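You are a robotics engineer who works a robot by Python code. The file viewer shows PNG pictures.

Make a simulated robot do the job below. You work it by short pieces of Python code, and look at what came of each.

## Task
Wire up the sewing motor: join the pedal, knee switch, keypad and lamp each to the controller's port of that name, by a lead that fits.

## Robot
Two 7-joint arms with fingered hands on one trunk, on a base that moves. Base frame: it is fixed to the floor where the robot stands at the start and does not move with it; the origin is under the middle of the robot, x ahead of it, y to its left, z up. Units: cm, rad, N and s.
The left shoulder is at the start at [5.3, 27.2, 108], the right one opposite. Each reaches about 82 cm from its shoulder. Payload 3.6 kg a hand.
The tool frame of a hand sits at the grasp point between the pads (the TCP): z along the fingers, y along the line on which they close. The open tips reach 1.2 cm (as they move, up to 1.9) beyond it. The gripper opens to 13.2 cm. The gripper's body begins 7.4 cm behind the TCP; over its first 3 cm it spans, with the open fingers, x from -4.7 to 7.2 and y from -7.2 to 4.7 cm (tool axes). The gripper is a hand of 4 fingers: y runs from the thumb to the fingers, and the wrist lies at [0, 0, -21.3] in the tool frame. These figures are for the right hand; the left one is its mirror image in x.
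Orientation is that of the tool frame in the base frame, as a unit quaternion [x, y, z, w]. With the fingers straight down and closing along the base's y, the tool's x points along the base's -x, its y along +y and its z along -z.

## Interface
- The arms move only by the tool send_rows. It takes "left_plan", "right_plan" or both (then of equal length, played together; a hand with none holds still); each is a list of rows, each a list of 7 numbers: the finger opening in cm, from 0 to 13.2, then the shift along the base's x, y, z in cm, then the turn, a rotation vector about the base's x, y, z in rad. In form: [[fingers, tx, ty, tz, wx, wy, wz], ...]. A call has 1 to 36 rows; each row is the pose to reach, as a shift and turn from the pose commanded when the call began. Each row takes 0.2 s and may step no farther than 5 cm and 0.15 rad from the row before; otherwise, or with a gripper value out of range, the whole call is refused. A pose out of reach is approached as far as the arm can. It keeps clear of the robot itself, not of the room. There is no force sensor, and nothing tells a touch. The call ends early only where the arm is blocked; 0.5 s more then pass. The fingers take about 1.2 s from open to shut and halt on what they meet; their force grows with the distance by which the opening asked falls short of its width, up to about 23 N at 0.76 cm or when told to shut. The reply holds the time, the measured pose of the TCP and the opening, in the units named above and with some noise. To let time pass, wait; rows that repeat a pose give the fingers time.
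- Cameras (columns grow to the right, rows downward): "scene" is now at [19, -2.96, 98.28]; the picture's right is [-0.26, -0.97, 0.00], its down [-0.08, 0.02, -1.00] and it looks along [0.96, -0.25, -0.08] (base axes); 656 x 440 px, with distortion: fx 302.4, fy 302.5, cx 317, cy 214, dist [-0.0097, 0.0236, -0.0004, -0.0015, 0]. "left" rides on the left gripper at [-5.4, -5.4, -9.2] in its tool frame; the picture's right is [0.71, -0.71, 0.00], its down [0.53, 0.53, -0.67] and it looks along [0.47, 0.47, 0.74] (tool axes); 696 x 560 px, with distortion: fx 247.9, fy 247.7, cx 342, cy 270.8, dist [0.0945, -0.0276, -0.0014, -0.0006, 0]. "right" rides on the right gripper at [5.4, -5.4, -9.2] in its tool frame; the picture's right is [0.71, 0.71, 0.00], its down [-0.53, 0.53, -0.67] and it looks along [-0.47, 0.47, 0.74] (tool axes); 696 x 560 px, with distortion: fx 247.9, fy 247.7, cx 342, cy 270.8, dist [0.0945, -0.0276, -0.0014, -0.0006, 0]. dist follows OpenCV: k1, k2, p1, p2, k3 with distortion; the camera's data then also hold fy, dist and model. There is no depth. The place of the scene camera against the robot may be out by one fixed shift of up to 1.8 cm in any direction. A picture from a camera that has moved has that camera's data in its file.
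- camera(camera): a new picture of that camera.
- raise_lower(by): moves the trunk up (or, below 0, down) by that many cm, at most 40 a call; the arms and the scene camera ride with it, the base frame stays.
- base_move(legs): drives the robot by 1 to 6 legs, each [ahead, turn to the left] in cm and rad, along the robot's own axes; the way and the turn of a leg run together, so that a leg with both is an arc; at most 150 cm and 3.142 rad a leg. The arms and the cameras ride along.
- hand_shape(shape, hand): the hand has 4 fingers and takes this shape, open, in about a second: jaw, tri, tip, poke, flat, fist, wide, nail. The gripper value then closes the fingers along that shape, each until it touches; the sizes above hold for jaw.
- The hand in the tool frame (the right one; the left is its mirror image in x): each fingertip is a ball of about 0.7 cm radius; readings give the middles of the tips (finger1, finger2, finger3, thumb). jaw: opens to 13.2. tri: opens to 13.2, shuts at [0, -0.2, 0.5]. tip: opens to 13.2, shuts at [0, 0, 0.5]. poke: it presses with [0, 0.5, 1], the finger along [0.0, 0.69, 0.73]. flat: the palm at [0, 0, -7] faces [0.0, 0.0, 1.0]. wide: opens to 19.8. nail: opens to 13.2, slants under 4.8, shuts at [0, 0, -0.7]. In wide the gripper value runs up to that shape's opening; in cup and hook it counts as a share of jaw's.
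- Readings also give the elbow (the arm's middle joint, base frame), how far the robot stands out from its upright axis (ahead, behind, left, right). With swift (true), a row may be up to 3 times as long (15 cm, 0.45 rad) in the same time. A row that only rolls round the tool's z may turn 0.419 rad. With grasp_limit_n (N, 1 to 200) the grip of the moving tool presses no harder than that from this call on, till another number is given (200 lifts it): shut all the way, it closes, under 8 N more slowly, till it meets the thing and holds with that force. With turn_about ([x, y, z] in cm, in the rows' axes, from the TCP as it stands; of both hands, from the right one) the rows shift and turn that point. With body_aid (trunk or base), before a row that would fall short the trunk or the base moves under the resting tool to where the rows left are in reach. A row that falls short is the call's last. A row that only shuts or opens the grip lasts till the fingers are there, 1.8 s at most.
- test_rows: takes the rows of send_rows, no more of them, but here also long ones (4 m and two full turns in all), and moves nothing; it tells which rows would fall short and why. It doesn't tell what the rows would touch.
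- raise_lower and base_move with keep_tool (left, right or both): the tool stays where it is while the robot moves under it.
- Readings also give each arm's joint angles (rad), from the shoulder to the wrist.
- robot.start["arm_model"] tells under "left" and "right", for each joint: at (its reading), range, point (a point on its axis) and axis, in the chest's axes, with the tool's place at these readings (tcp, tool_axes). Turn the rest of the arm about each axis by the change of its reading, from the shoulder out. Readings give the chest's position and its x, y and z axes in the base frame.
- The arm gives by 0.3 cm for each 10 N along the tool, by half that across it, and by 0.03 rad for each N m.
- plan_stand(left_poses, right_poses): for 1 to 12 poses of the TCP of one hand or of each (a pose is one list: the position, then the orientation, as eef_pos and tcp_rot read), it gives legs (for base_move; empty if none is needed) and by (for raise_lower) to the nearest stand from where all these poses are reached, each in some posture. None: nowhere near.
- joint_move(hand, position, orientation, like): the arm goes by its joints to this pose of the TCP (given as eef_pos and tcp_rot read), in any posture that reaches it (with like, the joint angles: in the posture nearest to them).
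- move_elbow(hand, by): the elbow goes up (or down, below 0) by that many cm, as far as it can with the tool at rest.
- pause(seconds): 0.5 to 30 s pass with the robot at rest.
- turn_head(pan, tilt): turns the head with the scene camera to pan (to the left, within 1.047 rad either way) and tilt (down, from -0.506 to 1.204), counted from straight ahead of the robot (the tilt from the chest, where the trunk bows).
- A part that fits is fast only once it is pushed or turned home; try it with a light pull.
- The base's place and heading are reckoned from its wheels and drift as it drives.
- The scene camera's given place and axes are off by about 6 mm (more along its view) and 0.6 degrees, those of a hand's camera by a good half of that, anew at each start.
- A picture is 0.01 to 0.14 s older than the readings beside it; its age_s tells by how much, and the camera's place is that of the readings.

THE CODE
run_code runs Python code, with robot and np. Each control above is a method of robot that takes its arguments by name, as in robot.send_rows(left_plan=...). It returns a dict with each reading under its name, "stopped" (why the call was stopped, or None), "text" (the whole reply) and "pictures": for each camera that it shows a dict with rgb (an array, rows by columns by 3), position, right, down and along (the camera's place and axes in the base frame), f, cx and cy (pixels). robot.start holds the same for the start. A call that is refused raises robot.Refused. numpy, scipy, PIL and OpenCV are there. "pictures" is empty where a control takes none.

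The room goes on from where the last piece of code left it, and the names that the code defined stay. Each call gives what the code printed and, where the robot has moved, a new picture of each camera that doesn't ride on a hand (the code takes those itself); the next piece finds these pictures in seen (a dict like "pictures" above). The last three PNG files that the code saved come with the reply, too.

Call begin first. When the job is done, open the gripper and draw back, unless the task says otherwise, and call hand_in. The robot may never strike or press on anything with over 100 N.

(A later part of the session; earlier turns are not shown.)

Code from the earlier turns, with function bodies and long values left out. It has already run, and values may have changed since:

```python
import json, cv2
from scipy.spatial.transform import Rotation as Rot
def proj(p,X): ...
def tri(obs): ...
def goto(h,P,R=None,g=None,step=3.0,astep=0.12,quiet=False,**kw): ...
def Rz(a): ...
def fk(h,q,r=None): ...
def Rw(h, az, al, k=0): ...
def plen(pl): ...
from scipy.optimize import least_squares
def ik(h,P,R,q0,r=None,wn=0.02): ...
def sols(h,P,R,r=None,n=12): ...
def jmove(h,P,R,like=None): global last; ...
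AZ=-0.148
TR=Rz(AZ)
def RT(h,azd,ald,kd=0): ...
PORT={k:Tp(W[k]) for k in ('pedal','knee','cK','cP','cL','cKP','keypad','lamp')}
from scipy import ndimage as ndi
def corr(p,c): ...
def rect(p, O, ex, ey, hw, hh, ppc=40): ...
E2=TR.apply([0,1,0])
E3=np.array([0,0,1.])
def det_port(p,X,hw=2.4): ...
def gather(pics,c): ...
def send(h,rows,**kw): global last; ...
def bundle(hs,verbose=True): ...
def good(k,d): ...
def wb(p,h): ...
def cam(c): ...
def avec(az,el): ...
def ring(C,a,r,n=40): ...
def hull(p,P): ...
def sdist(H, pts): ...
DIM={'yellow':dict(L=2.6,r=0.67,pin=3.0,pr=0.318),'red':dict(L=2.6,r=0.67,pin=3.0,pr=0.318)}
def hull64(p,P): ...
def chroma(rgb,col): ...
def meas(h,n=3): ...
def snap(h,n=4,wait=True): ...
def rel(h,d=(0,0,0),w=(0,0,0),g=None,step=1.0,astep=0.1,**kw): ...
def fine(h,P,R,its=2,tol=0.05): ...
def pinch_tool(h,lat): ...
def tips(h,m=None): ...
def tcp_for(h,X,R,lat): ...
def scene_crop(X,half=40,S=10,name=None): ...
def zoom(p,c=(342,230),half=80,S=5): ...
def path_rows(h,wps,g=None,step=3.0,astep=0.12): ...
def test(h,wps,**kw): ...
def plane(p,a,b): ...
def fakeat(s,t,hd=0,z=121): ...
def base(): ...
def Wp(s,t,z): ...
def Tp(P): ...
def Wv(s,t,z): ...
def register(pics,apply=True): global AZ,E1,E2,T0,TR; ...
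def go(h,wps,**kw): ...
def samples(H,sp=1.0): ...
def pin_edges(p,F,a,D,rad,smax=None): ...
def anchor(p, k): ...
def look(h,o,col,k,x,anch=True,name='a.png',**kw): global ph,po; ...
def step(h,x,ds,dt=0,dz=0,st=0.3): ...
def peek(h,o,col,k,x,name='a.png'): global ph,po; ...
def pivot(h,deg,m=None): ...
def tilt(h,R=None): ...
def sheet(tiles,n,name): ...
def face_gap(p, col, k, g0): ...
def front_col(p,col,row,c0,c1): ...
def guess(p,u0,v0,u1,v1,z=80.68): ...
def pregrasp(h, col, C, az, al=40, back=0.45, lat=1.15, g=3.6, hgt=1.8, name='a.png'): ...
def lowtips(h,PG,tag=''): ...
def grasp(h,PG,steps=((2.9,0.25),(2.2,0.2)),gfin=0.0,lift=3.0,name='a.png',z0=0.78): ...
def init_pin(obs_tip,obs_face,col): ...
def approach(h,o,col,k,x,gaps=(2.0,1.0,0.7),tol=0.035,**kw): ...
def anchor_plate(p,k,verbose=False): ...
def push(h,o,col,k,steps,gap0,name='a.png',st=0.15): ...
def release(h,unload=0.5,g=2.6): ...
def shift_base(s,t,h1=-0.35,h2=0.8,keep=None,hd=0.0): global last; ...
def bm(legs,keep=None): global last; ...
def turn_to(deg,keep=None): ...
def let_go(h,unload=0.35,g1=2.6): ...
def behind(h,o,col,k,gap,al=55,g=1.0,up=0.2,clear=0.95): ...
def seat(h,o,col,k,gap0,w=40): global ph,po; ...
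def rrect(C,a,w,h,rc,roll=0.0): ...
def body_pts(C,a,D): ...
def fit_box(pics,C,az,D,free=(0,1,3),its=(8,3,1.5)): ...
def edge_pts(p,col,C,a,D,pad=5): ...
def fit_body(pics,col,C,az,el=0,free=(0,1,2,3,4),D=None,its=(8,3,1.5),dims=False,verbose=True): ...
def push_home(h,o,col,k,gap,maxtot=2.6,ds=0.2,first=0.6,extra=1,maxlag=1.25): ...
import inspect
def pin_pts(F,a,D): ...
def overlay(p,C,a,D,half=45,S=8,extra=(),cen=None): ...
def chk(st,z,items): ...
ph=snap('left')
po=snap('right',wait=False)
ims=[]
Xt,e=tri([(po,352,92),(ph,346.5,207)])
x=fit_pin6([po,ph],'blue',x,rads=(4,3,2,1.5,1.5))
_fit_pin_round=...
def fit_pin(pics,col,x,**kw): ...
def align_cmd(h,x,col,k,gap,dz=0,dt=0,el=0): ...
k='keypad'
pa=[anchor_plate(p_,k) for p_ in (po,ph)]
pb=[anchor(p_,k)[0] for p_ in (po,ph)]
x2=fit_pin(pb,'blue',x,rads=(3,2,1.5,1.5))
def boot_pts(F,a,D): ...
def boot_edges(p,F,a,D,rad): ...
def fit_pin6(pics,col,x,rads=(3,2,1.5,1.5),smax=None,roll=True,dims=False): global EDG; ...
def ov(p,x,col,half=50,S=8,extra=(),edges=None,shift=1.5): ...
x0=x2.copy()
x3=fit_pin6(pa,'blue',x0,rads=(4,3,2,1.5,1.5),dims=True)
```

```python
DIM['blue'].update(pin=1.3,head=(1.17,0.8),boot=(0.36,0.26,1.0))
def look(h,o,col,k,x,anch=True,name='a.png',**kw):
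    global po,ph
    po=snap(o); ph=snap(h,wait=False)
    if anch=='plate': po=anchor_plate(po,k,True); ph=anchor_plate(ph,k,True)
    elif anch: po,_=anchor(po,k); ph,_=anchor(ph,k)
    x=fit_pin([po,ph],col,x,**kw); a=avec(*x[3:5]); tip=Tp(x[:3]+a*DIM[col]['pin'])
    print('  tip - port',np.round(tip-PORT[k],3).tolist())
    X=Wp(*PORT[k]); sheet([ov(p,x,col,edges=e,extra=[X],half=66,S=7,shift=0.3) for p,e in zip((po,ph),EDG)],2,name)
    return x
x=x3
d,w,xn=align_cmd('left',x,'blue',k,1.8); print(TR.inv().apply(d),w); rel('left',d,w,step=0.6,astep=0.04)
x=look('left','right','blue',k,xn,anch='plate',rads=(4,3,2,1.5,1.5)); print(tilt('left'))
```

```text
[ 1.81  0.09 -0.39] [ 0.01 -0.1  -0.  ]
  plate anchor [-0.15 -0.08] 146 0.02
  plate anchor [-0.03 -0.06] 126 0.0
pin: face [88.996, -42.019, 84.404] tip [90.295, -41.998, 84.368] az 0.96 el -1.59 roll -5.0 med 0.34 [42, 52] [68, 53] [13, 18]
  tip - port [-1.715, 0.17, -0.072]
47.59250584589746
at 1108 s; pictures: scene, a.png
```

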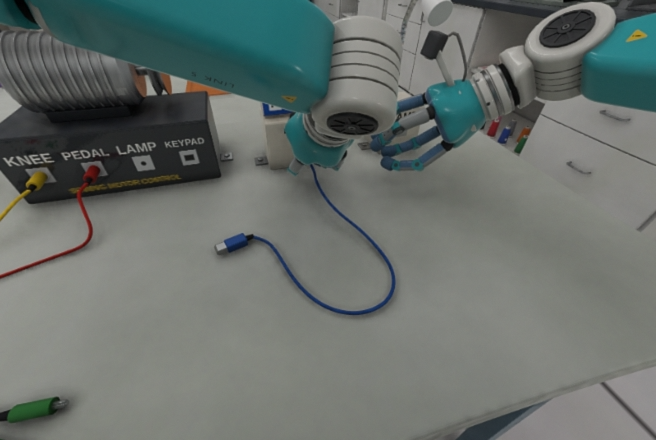

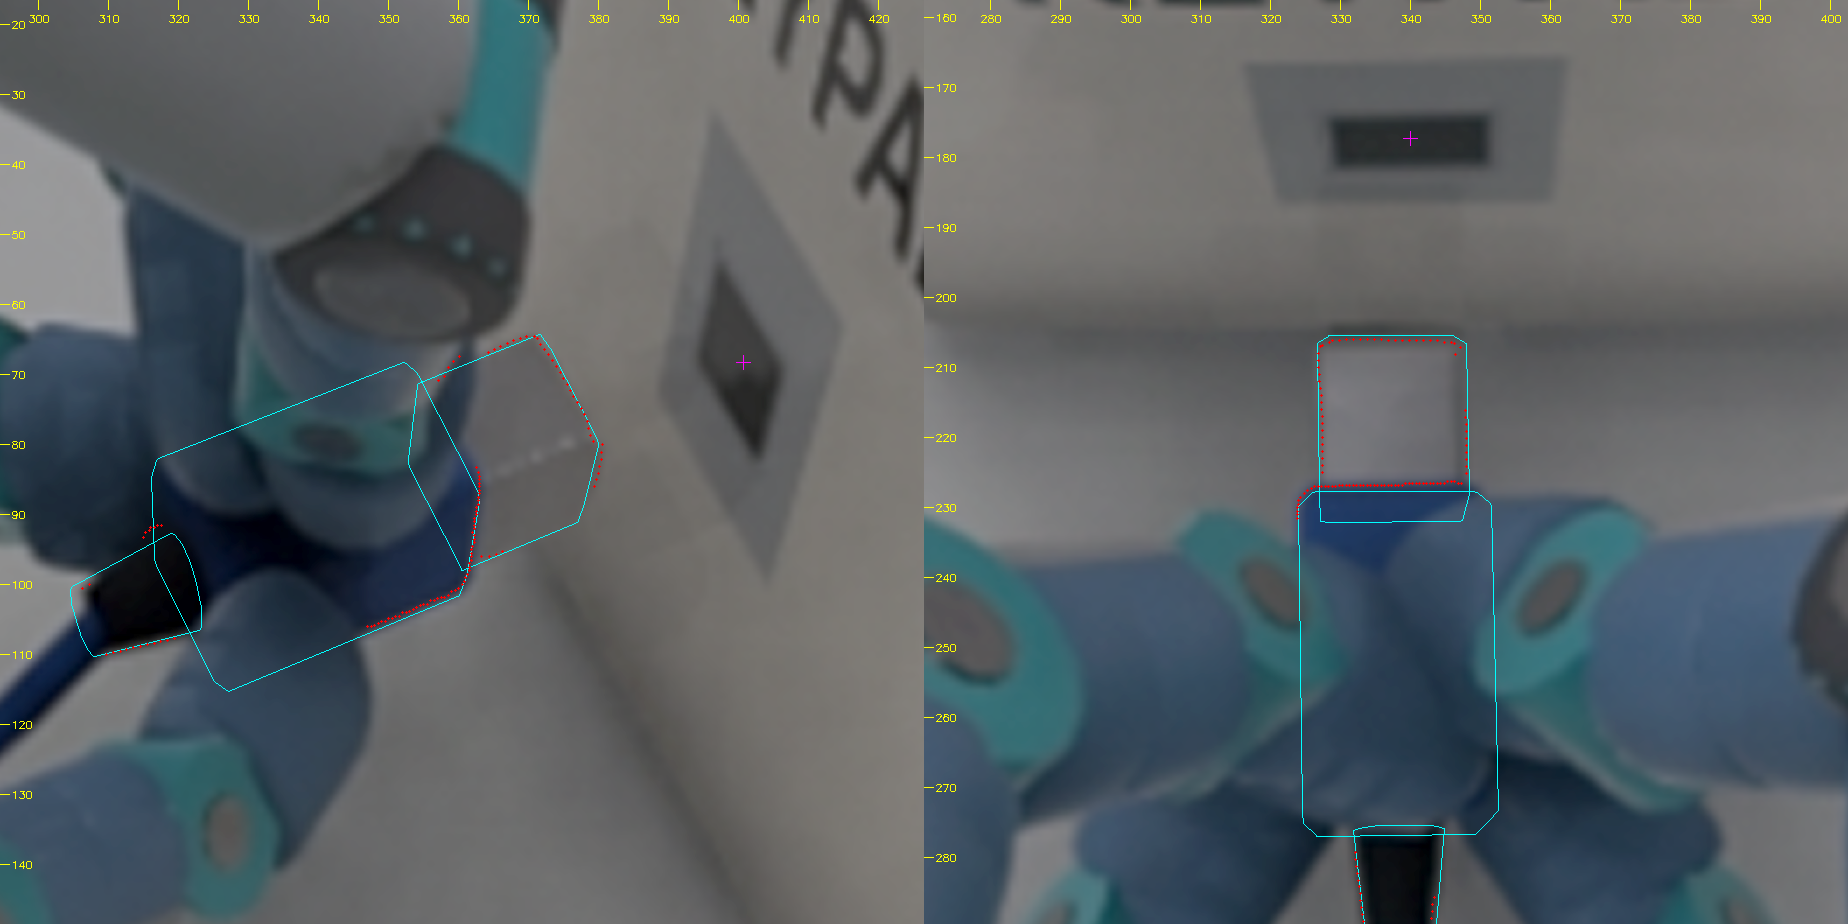

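```python
DIM['blue']['roll']=np.radians(-1.5)
x=fit_pin([po,ph],'blue',x,roll=False)
d,w,xn=align_cmd('left',x,'blue',k,0.9); print(TR.inv().apply(d),w); rel('left',d,w,step=0.3,astep=0.03)
x=look('left','right','blue',k,xn,anch='plate',rads=(4,2,1.5,1.5),roll=False)
```

```text
pin: face [89.034, -41.934, 84.338] tip [90.332, -41.88, 84.286] az 2.39 el -2.31 roll -1.5 med 0.18 [41, 41] [70, 50] [14, 19]
[ 0.72 -0.13  0.04] [-0.03 -0.04 -0.04]
  plate anchor [-0.15 -0.08] 133 0.15
  plate anchor [0.06 0.11] 122 0.23
pin: face [89.752, -42.153, 84.494] tip [91.051, -42.16, 84.514] az -0.32 el 0.87 roll 0.0 med 0.12 [31, 47] [81, 53] [13, 14]
  tip - port [-0.959, 0.008, 0.074]
at 1115 s; pictures: scene, a.png
```

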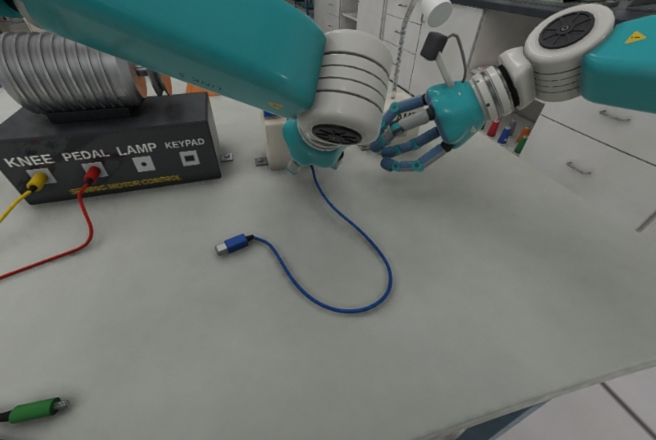

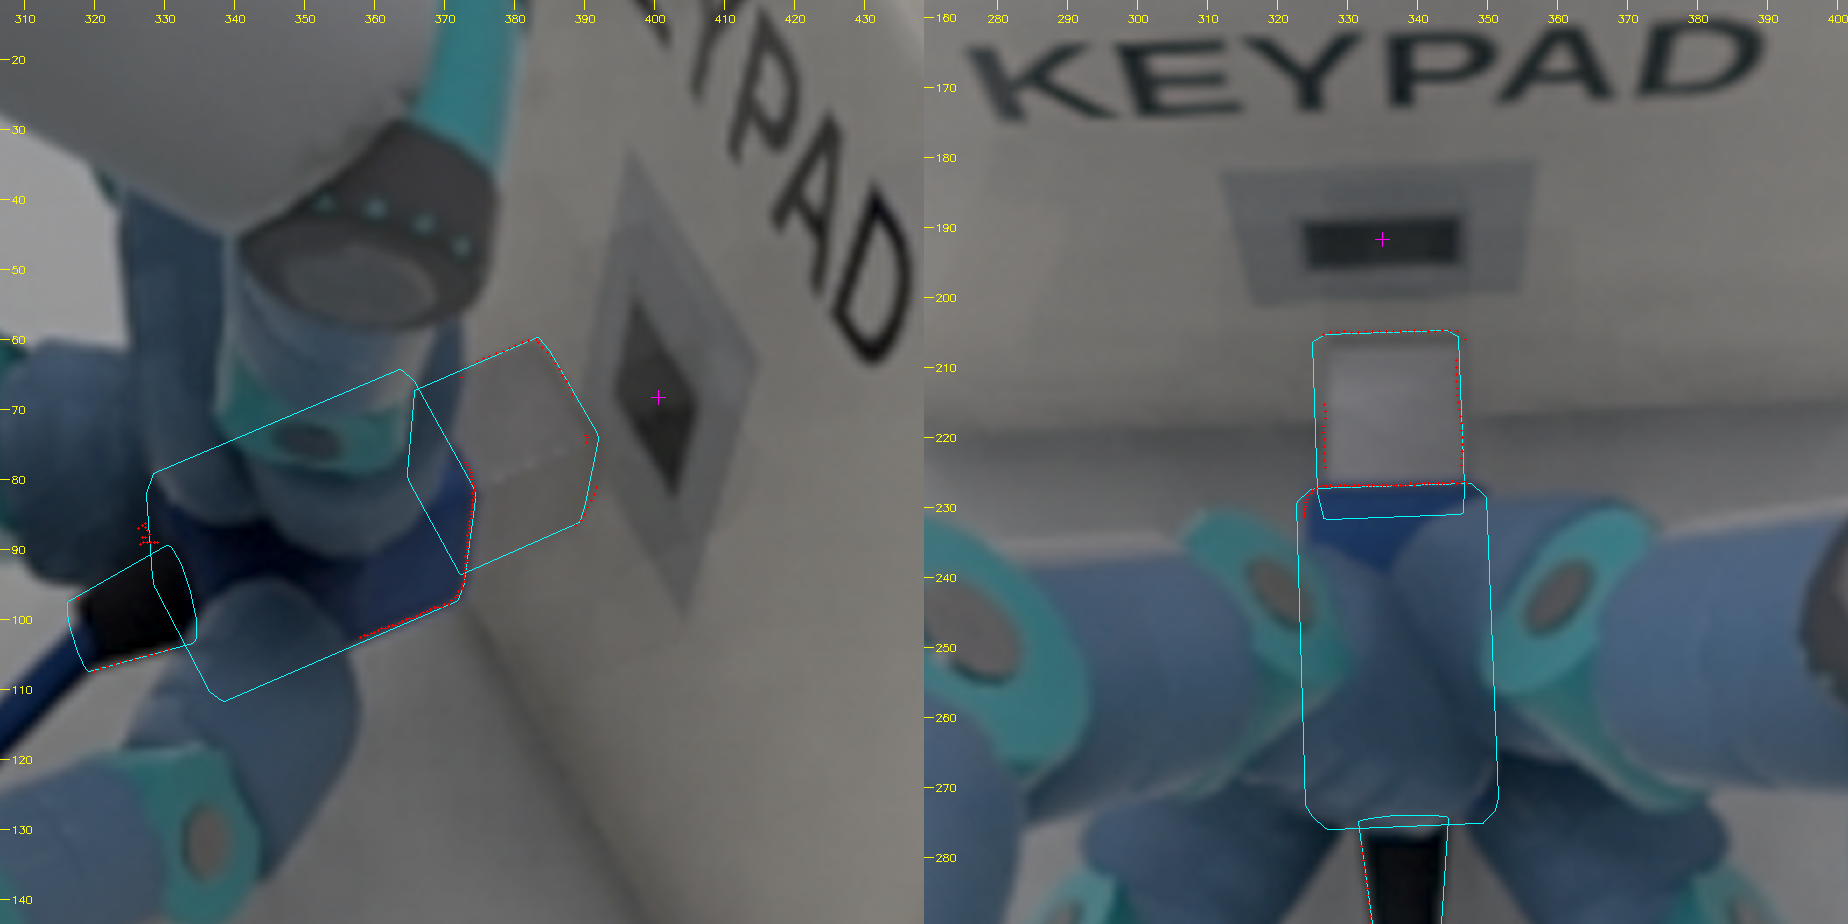

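```python
xn=step('left',x,0.55,0.0,-0.07)
x=look('left','right','blue',k,xn,anch='plate',rads=(3,2,1.5,1.5),roll=False)
```

```text
plate anchor [-0.15 -0.08] 113 0.02
  plate anchor [0.09 0.12] 97 0.2
pin: face [90.311, -42.226, 84.458] tip [91.609, -42.262, 84.515] az -1.58 el 2.49 roll 0.0 med 0.19 [38, 49] [70, 54] [13, 7]
  tip - port [-0.401, -0.095, 0.075]
at 1121 s; pictures: scene, a.png
```

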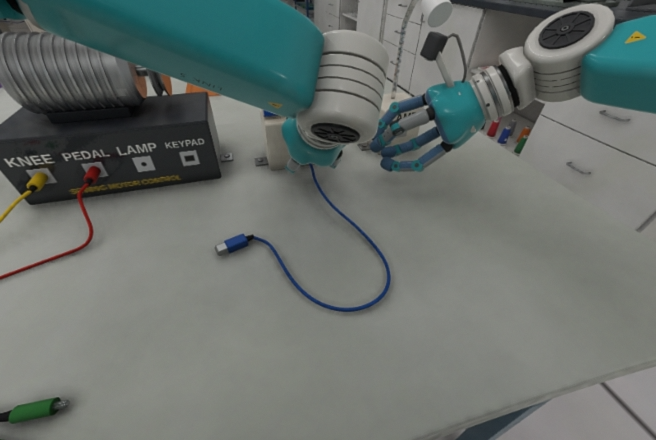

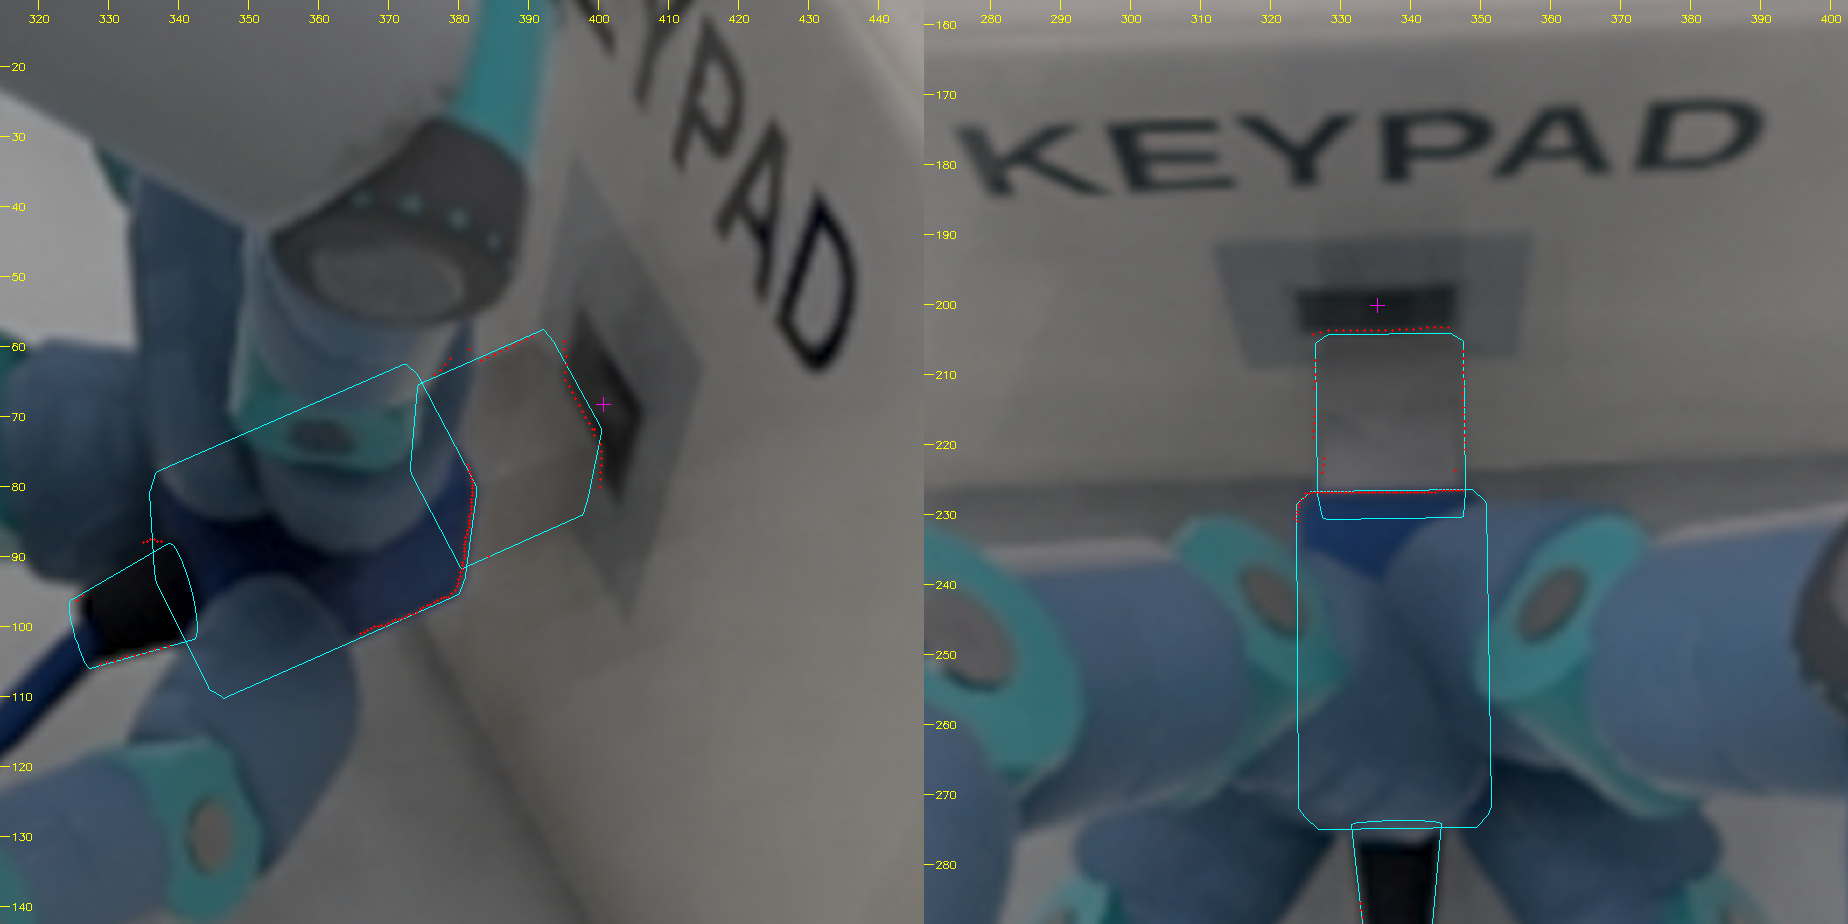

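```python
rel('left',Wv(0.05,0.07,-0.03),step=0.1)
gap=push('left','right','blue',k,[0.4,0.3,0.25],1.65)
```

```text
sent 0.4 hand [ 0.4  -0.03  0.02] gap 1.21 tilt deg [-0.4  0.1]
sent 0.7 hand [ 0.56 -0.01 -0.1 ] gap 1.04 tilt deg [-0.7 -0.4]
sent 0.95 hand [ 0.8  -0.04 -0.12] gap 0.97 tilt deg [-0.4 -0.2]
at 1138 s; pictures: scene, a.png
```

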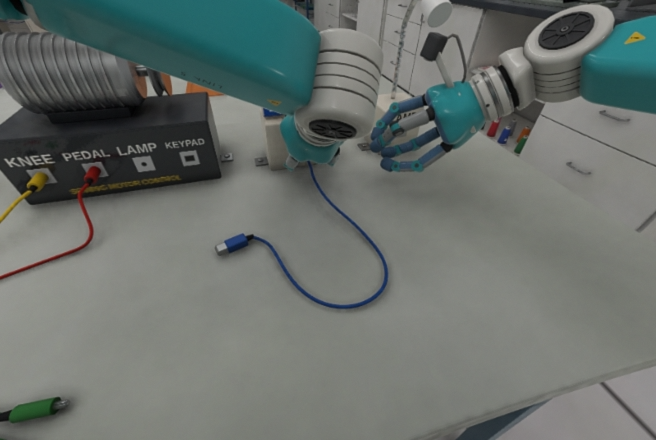

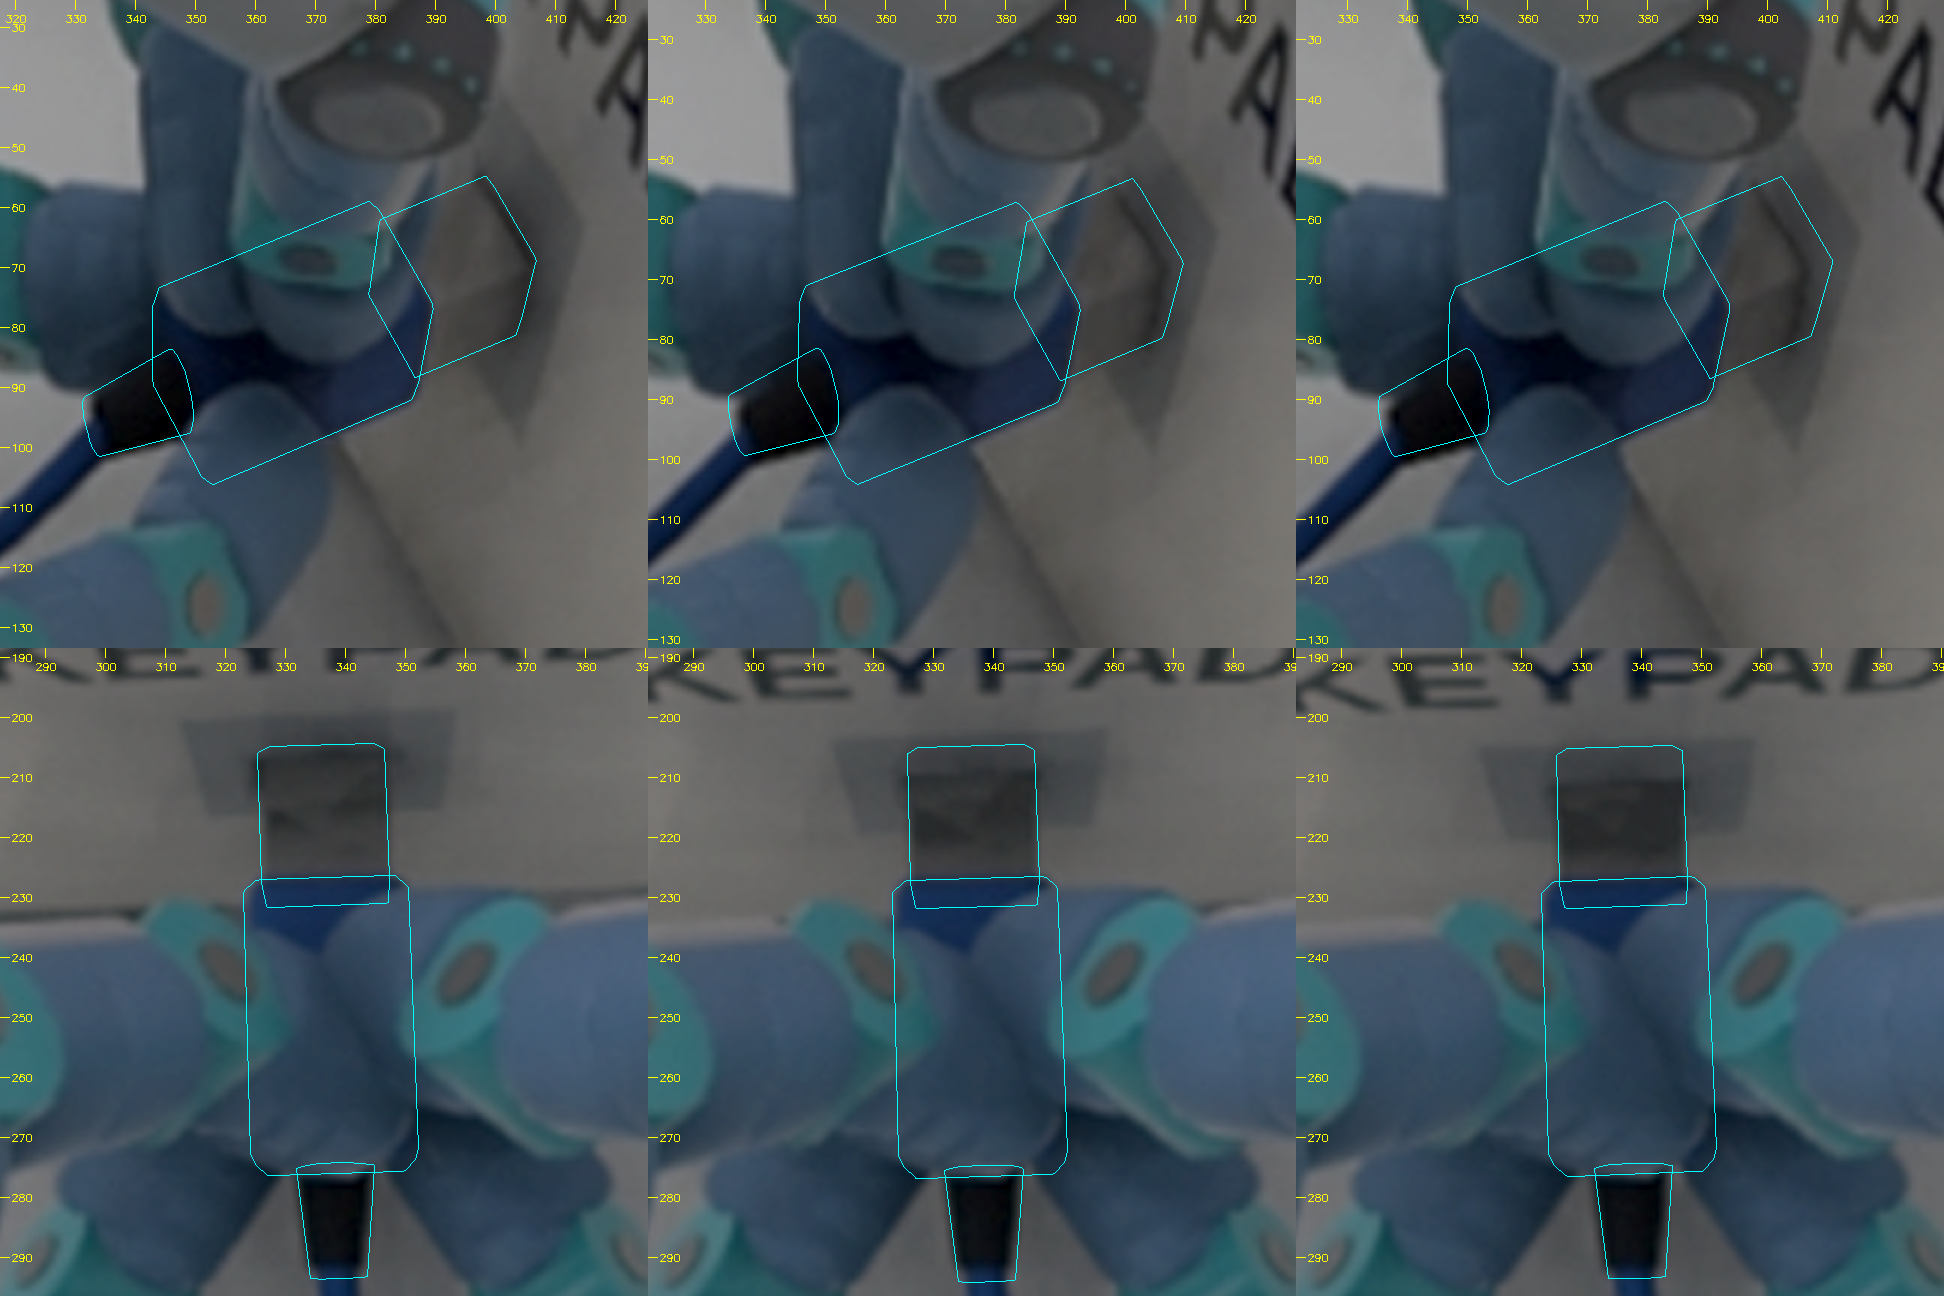

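```python
rel('left',Wv(0,0.02,0.1),step=0.1)
gap=push('left','right','blue',k,[0.2,0.2],gap)
sheet([zoom(po,(370,80),80,6),zoom(ph,(342,230),120,4)],2,'b.png')
```

```text
sent 0.2 hand [0.34 0.05 0.01] gap 0.68 tilt deg [-0.8 -0.8]
sent 0.4 hand [0.35 0.04 0.02] gap 0.67 tilt deg [-1.  -1.3]
at 1149 s; pictures: scene, a.png, b.png
```

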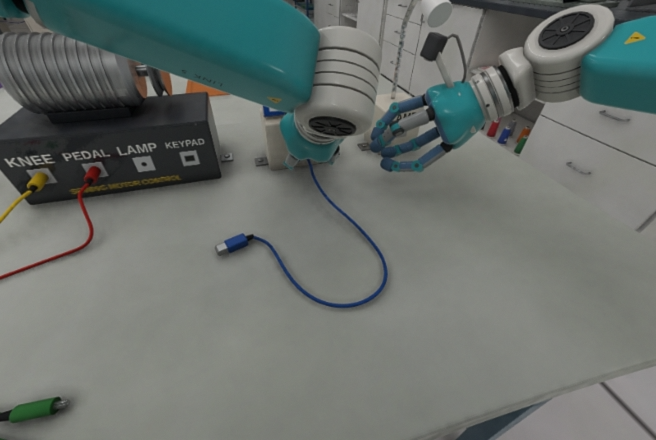

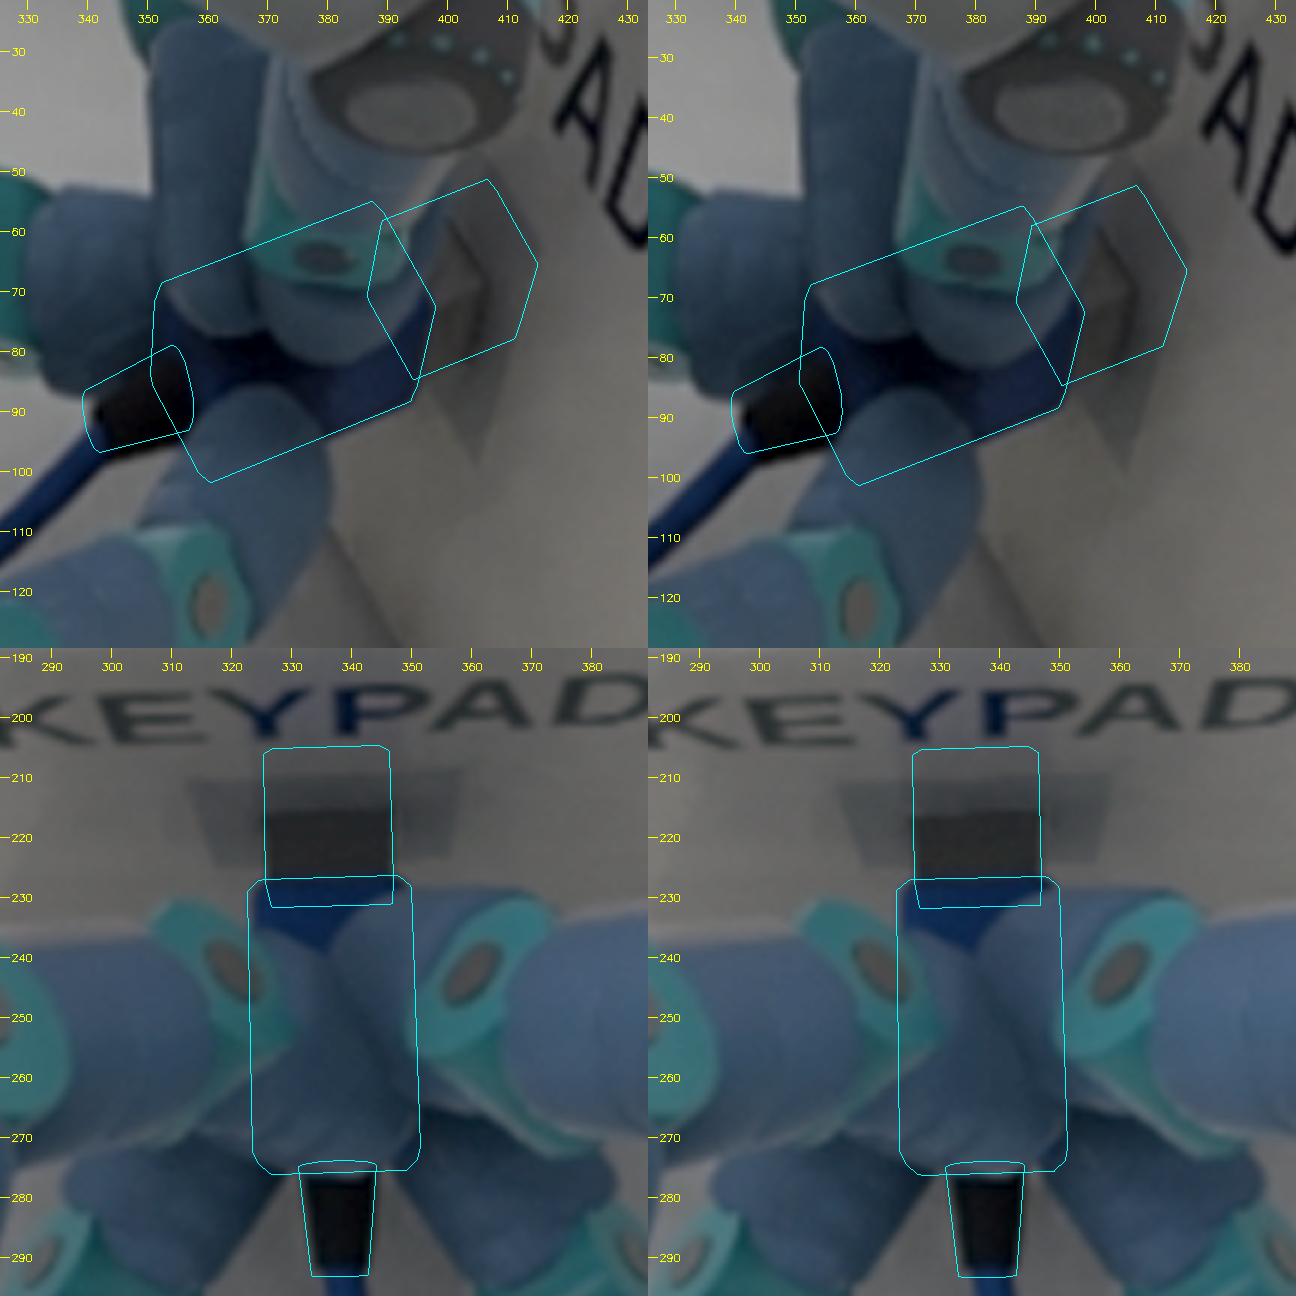

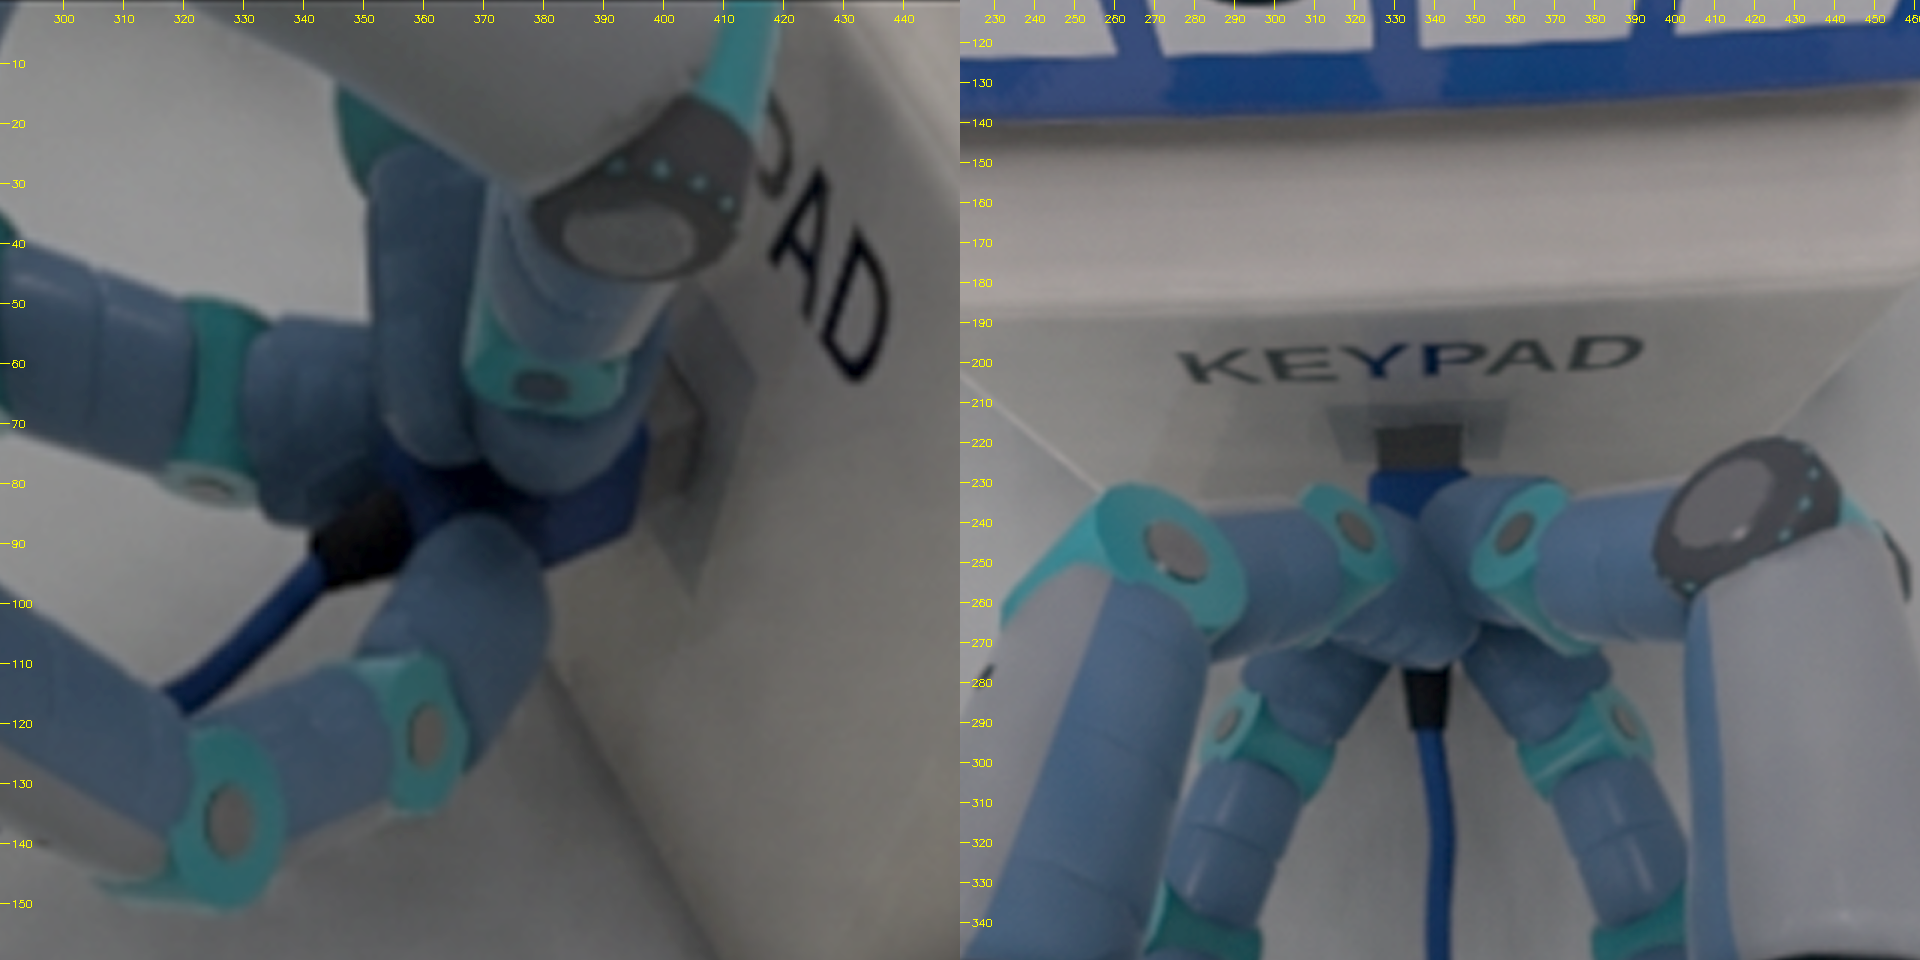

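```python
rel('left',Wv(0,0.02,0.05),step=0.1)
gap=push('left','right','blue',k,[0.2,0.2],gap)
```

```text
sent 0.2 hand [-0.07 -0.03  0.1 ] gap 0.58 tilt deg [-0.8 -0.8]
sent 0.4 hand [0.03 0.06 0.01] gap 0.54 tilt deg [-0.9 -1.5]
at 1161 s; pictures: scene, a.png
```

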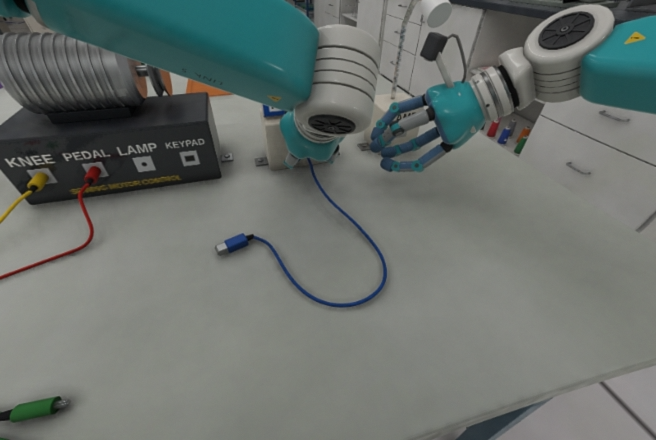

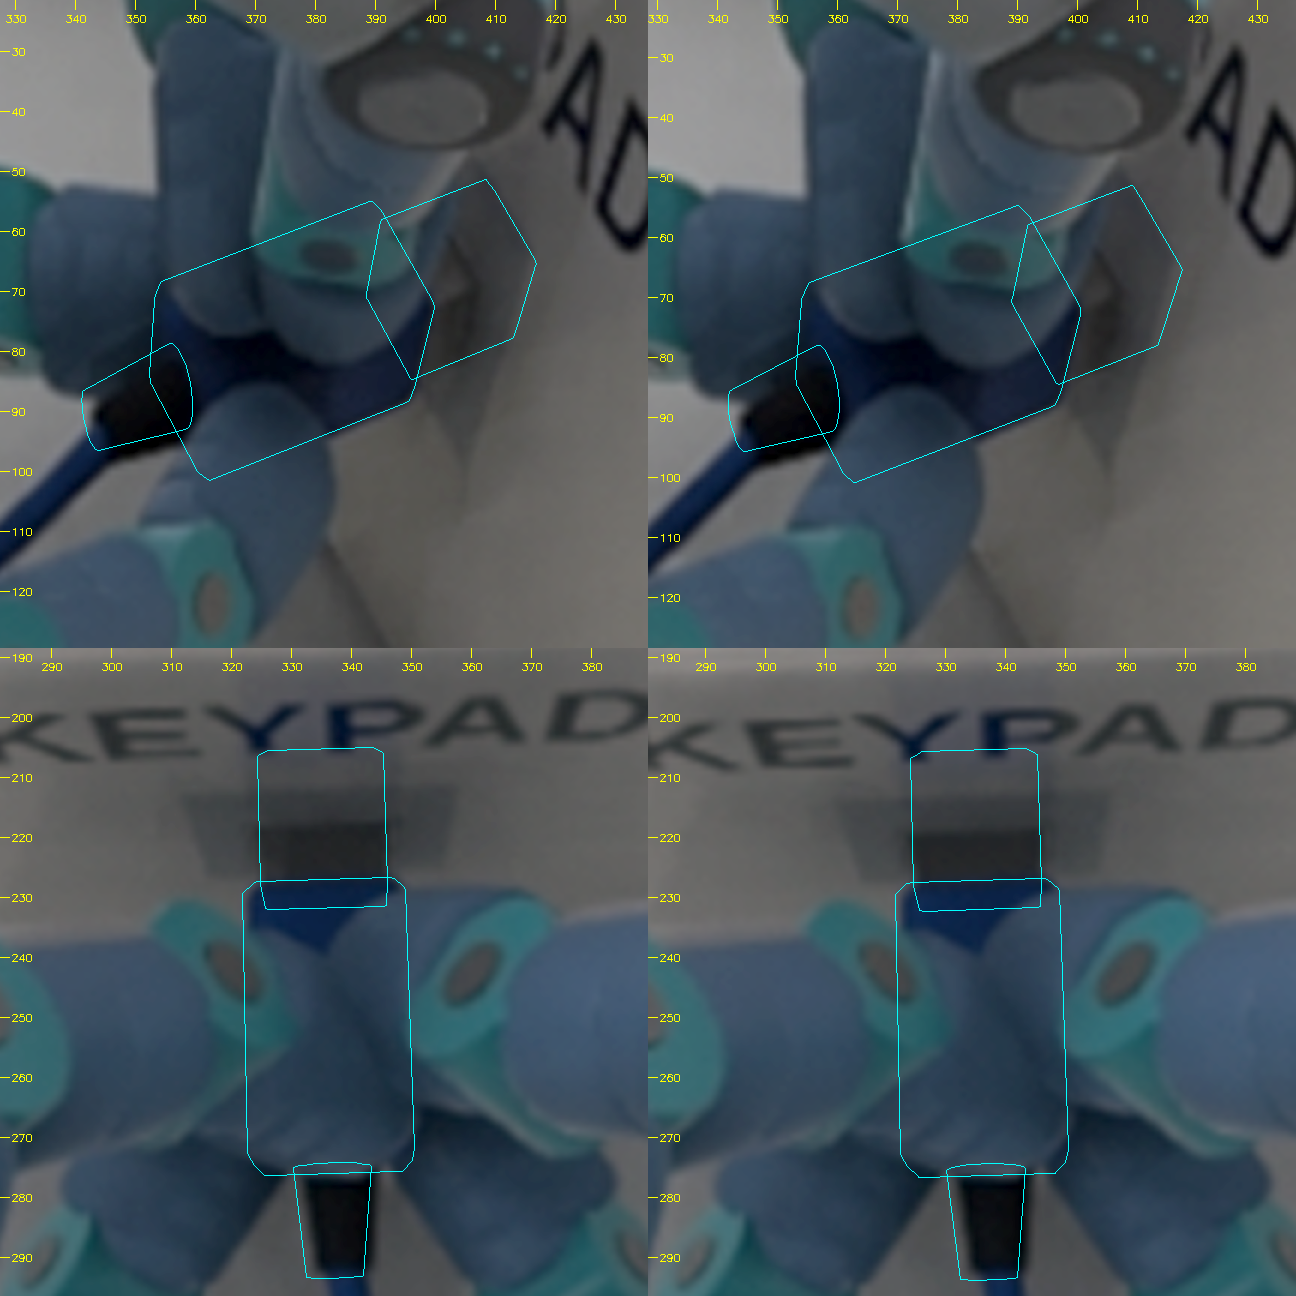

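```python
rel('left',Wv(0,0.13,0.06),step=0.1)
gap=push('left','right','blue',k,[0.05,0.2],gap)
```

```text
sent 0.05 hand [ 0.02 -0.01  0.  ] gap 0.5 tilt deg [-1.2 -1.8]
sent 0.25 hand [-0.    0.01  0.15] gap 0.49 tilt deg [-1.8 -1.9]
at 1172 s; pictures: scene, a.png
```

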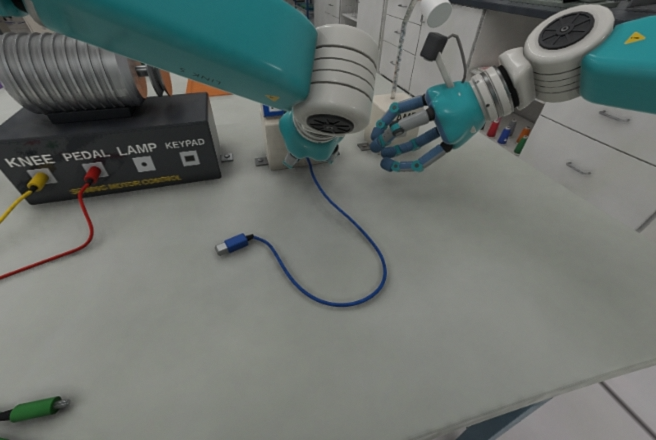

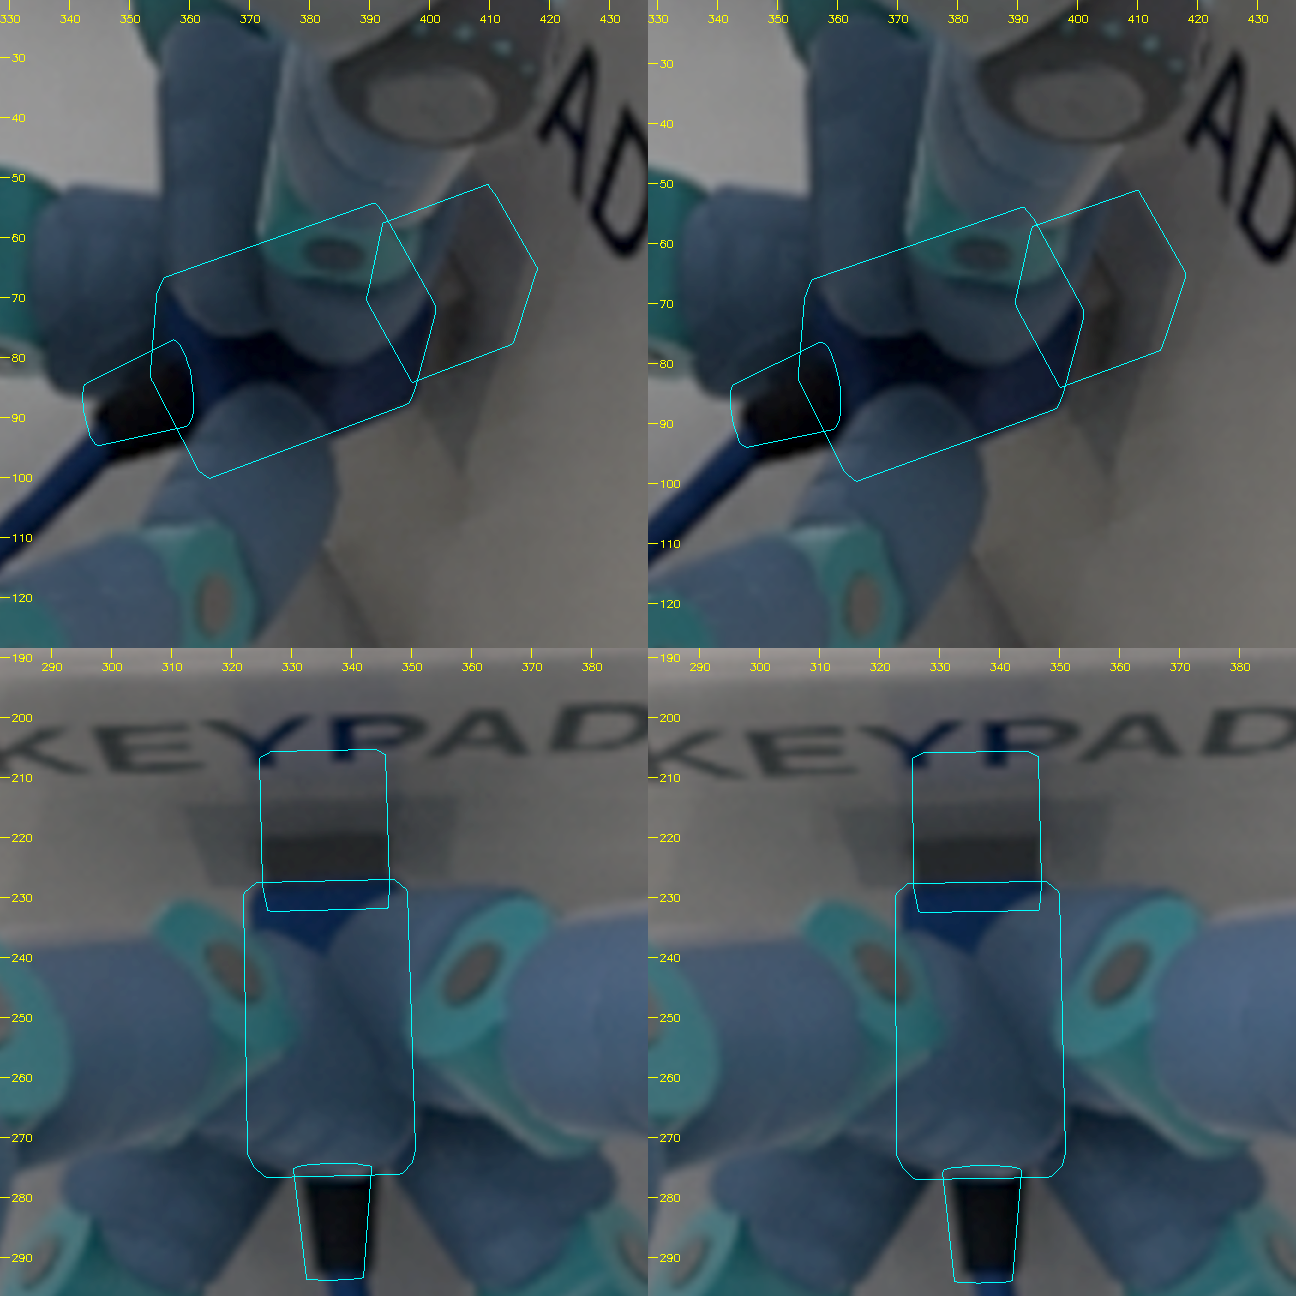

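```python
X,e=tri([(po,401,37.5),(ph,412,233)]); print('thumb knuckle disc',Tp(X),e)
X,e=tri([(po,419,27),(ph,426,219)]); print('thumb knuckle front',Tp(X),e)
print(tips('left'),tilt('left'))
sheet([zoom(po,(370,70),80,6),zoom(ph,(342,230),120,4)],2,'b.png')
rel('left',Wv(-0.6,0,0),step=0.15)
y,im=seat('left','right','blue',k,0.5); print(y); sheet(im,2,'a.png')
```

```text
thumb knuckle disc [ 89.65 -44.93  88.81] [array([ 7. , -3.1]), array([-3.1,  7.7])]
thumb knuckle front [ 90.08 -45.34  89.31] [array([ 5.5, -2.8]), array([-2.7,  6.1])]
[[ 89.54 -42.06  85.93]
 [ 89.45 -40.99  84.55]
 [ 89.42 -43.31  84.7 ]
 [ 90.11 -42.68  86.2 ]] 49.46221753216043
[ 0.47 -0.06 -0.06]
at 1180 s; pictures: scene, b.png, a.png
```

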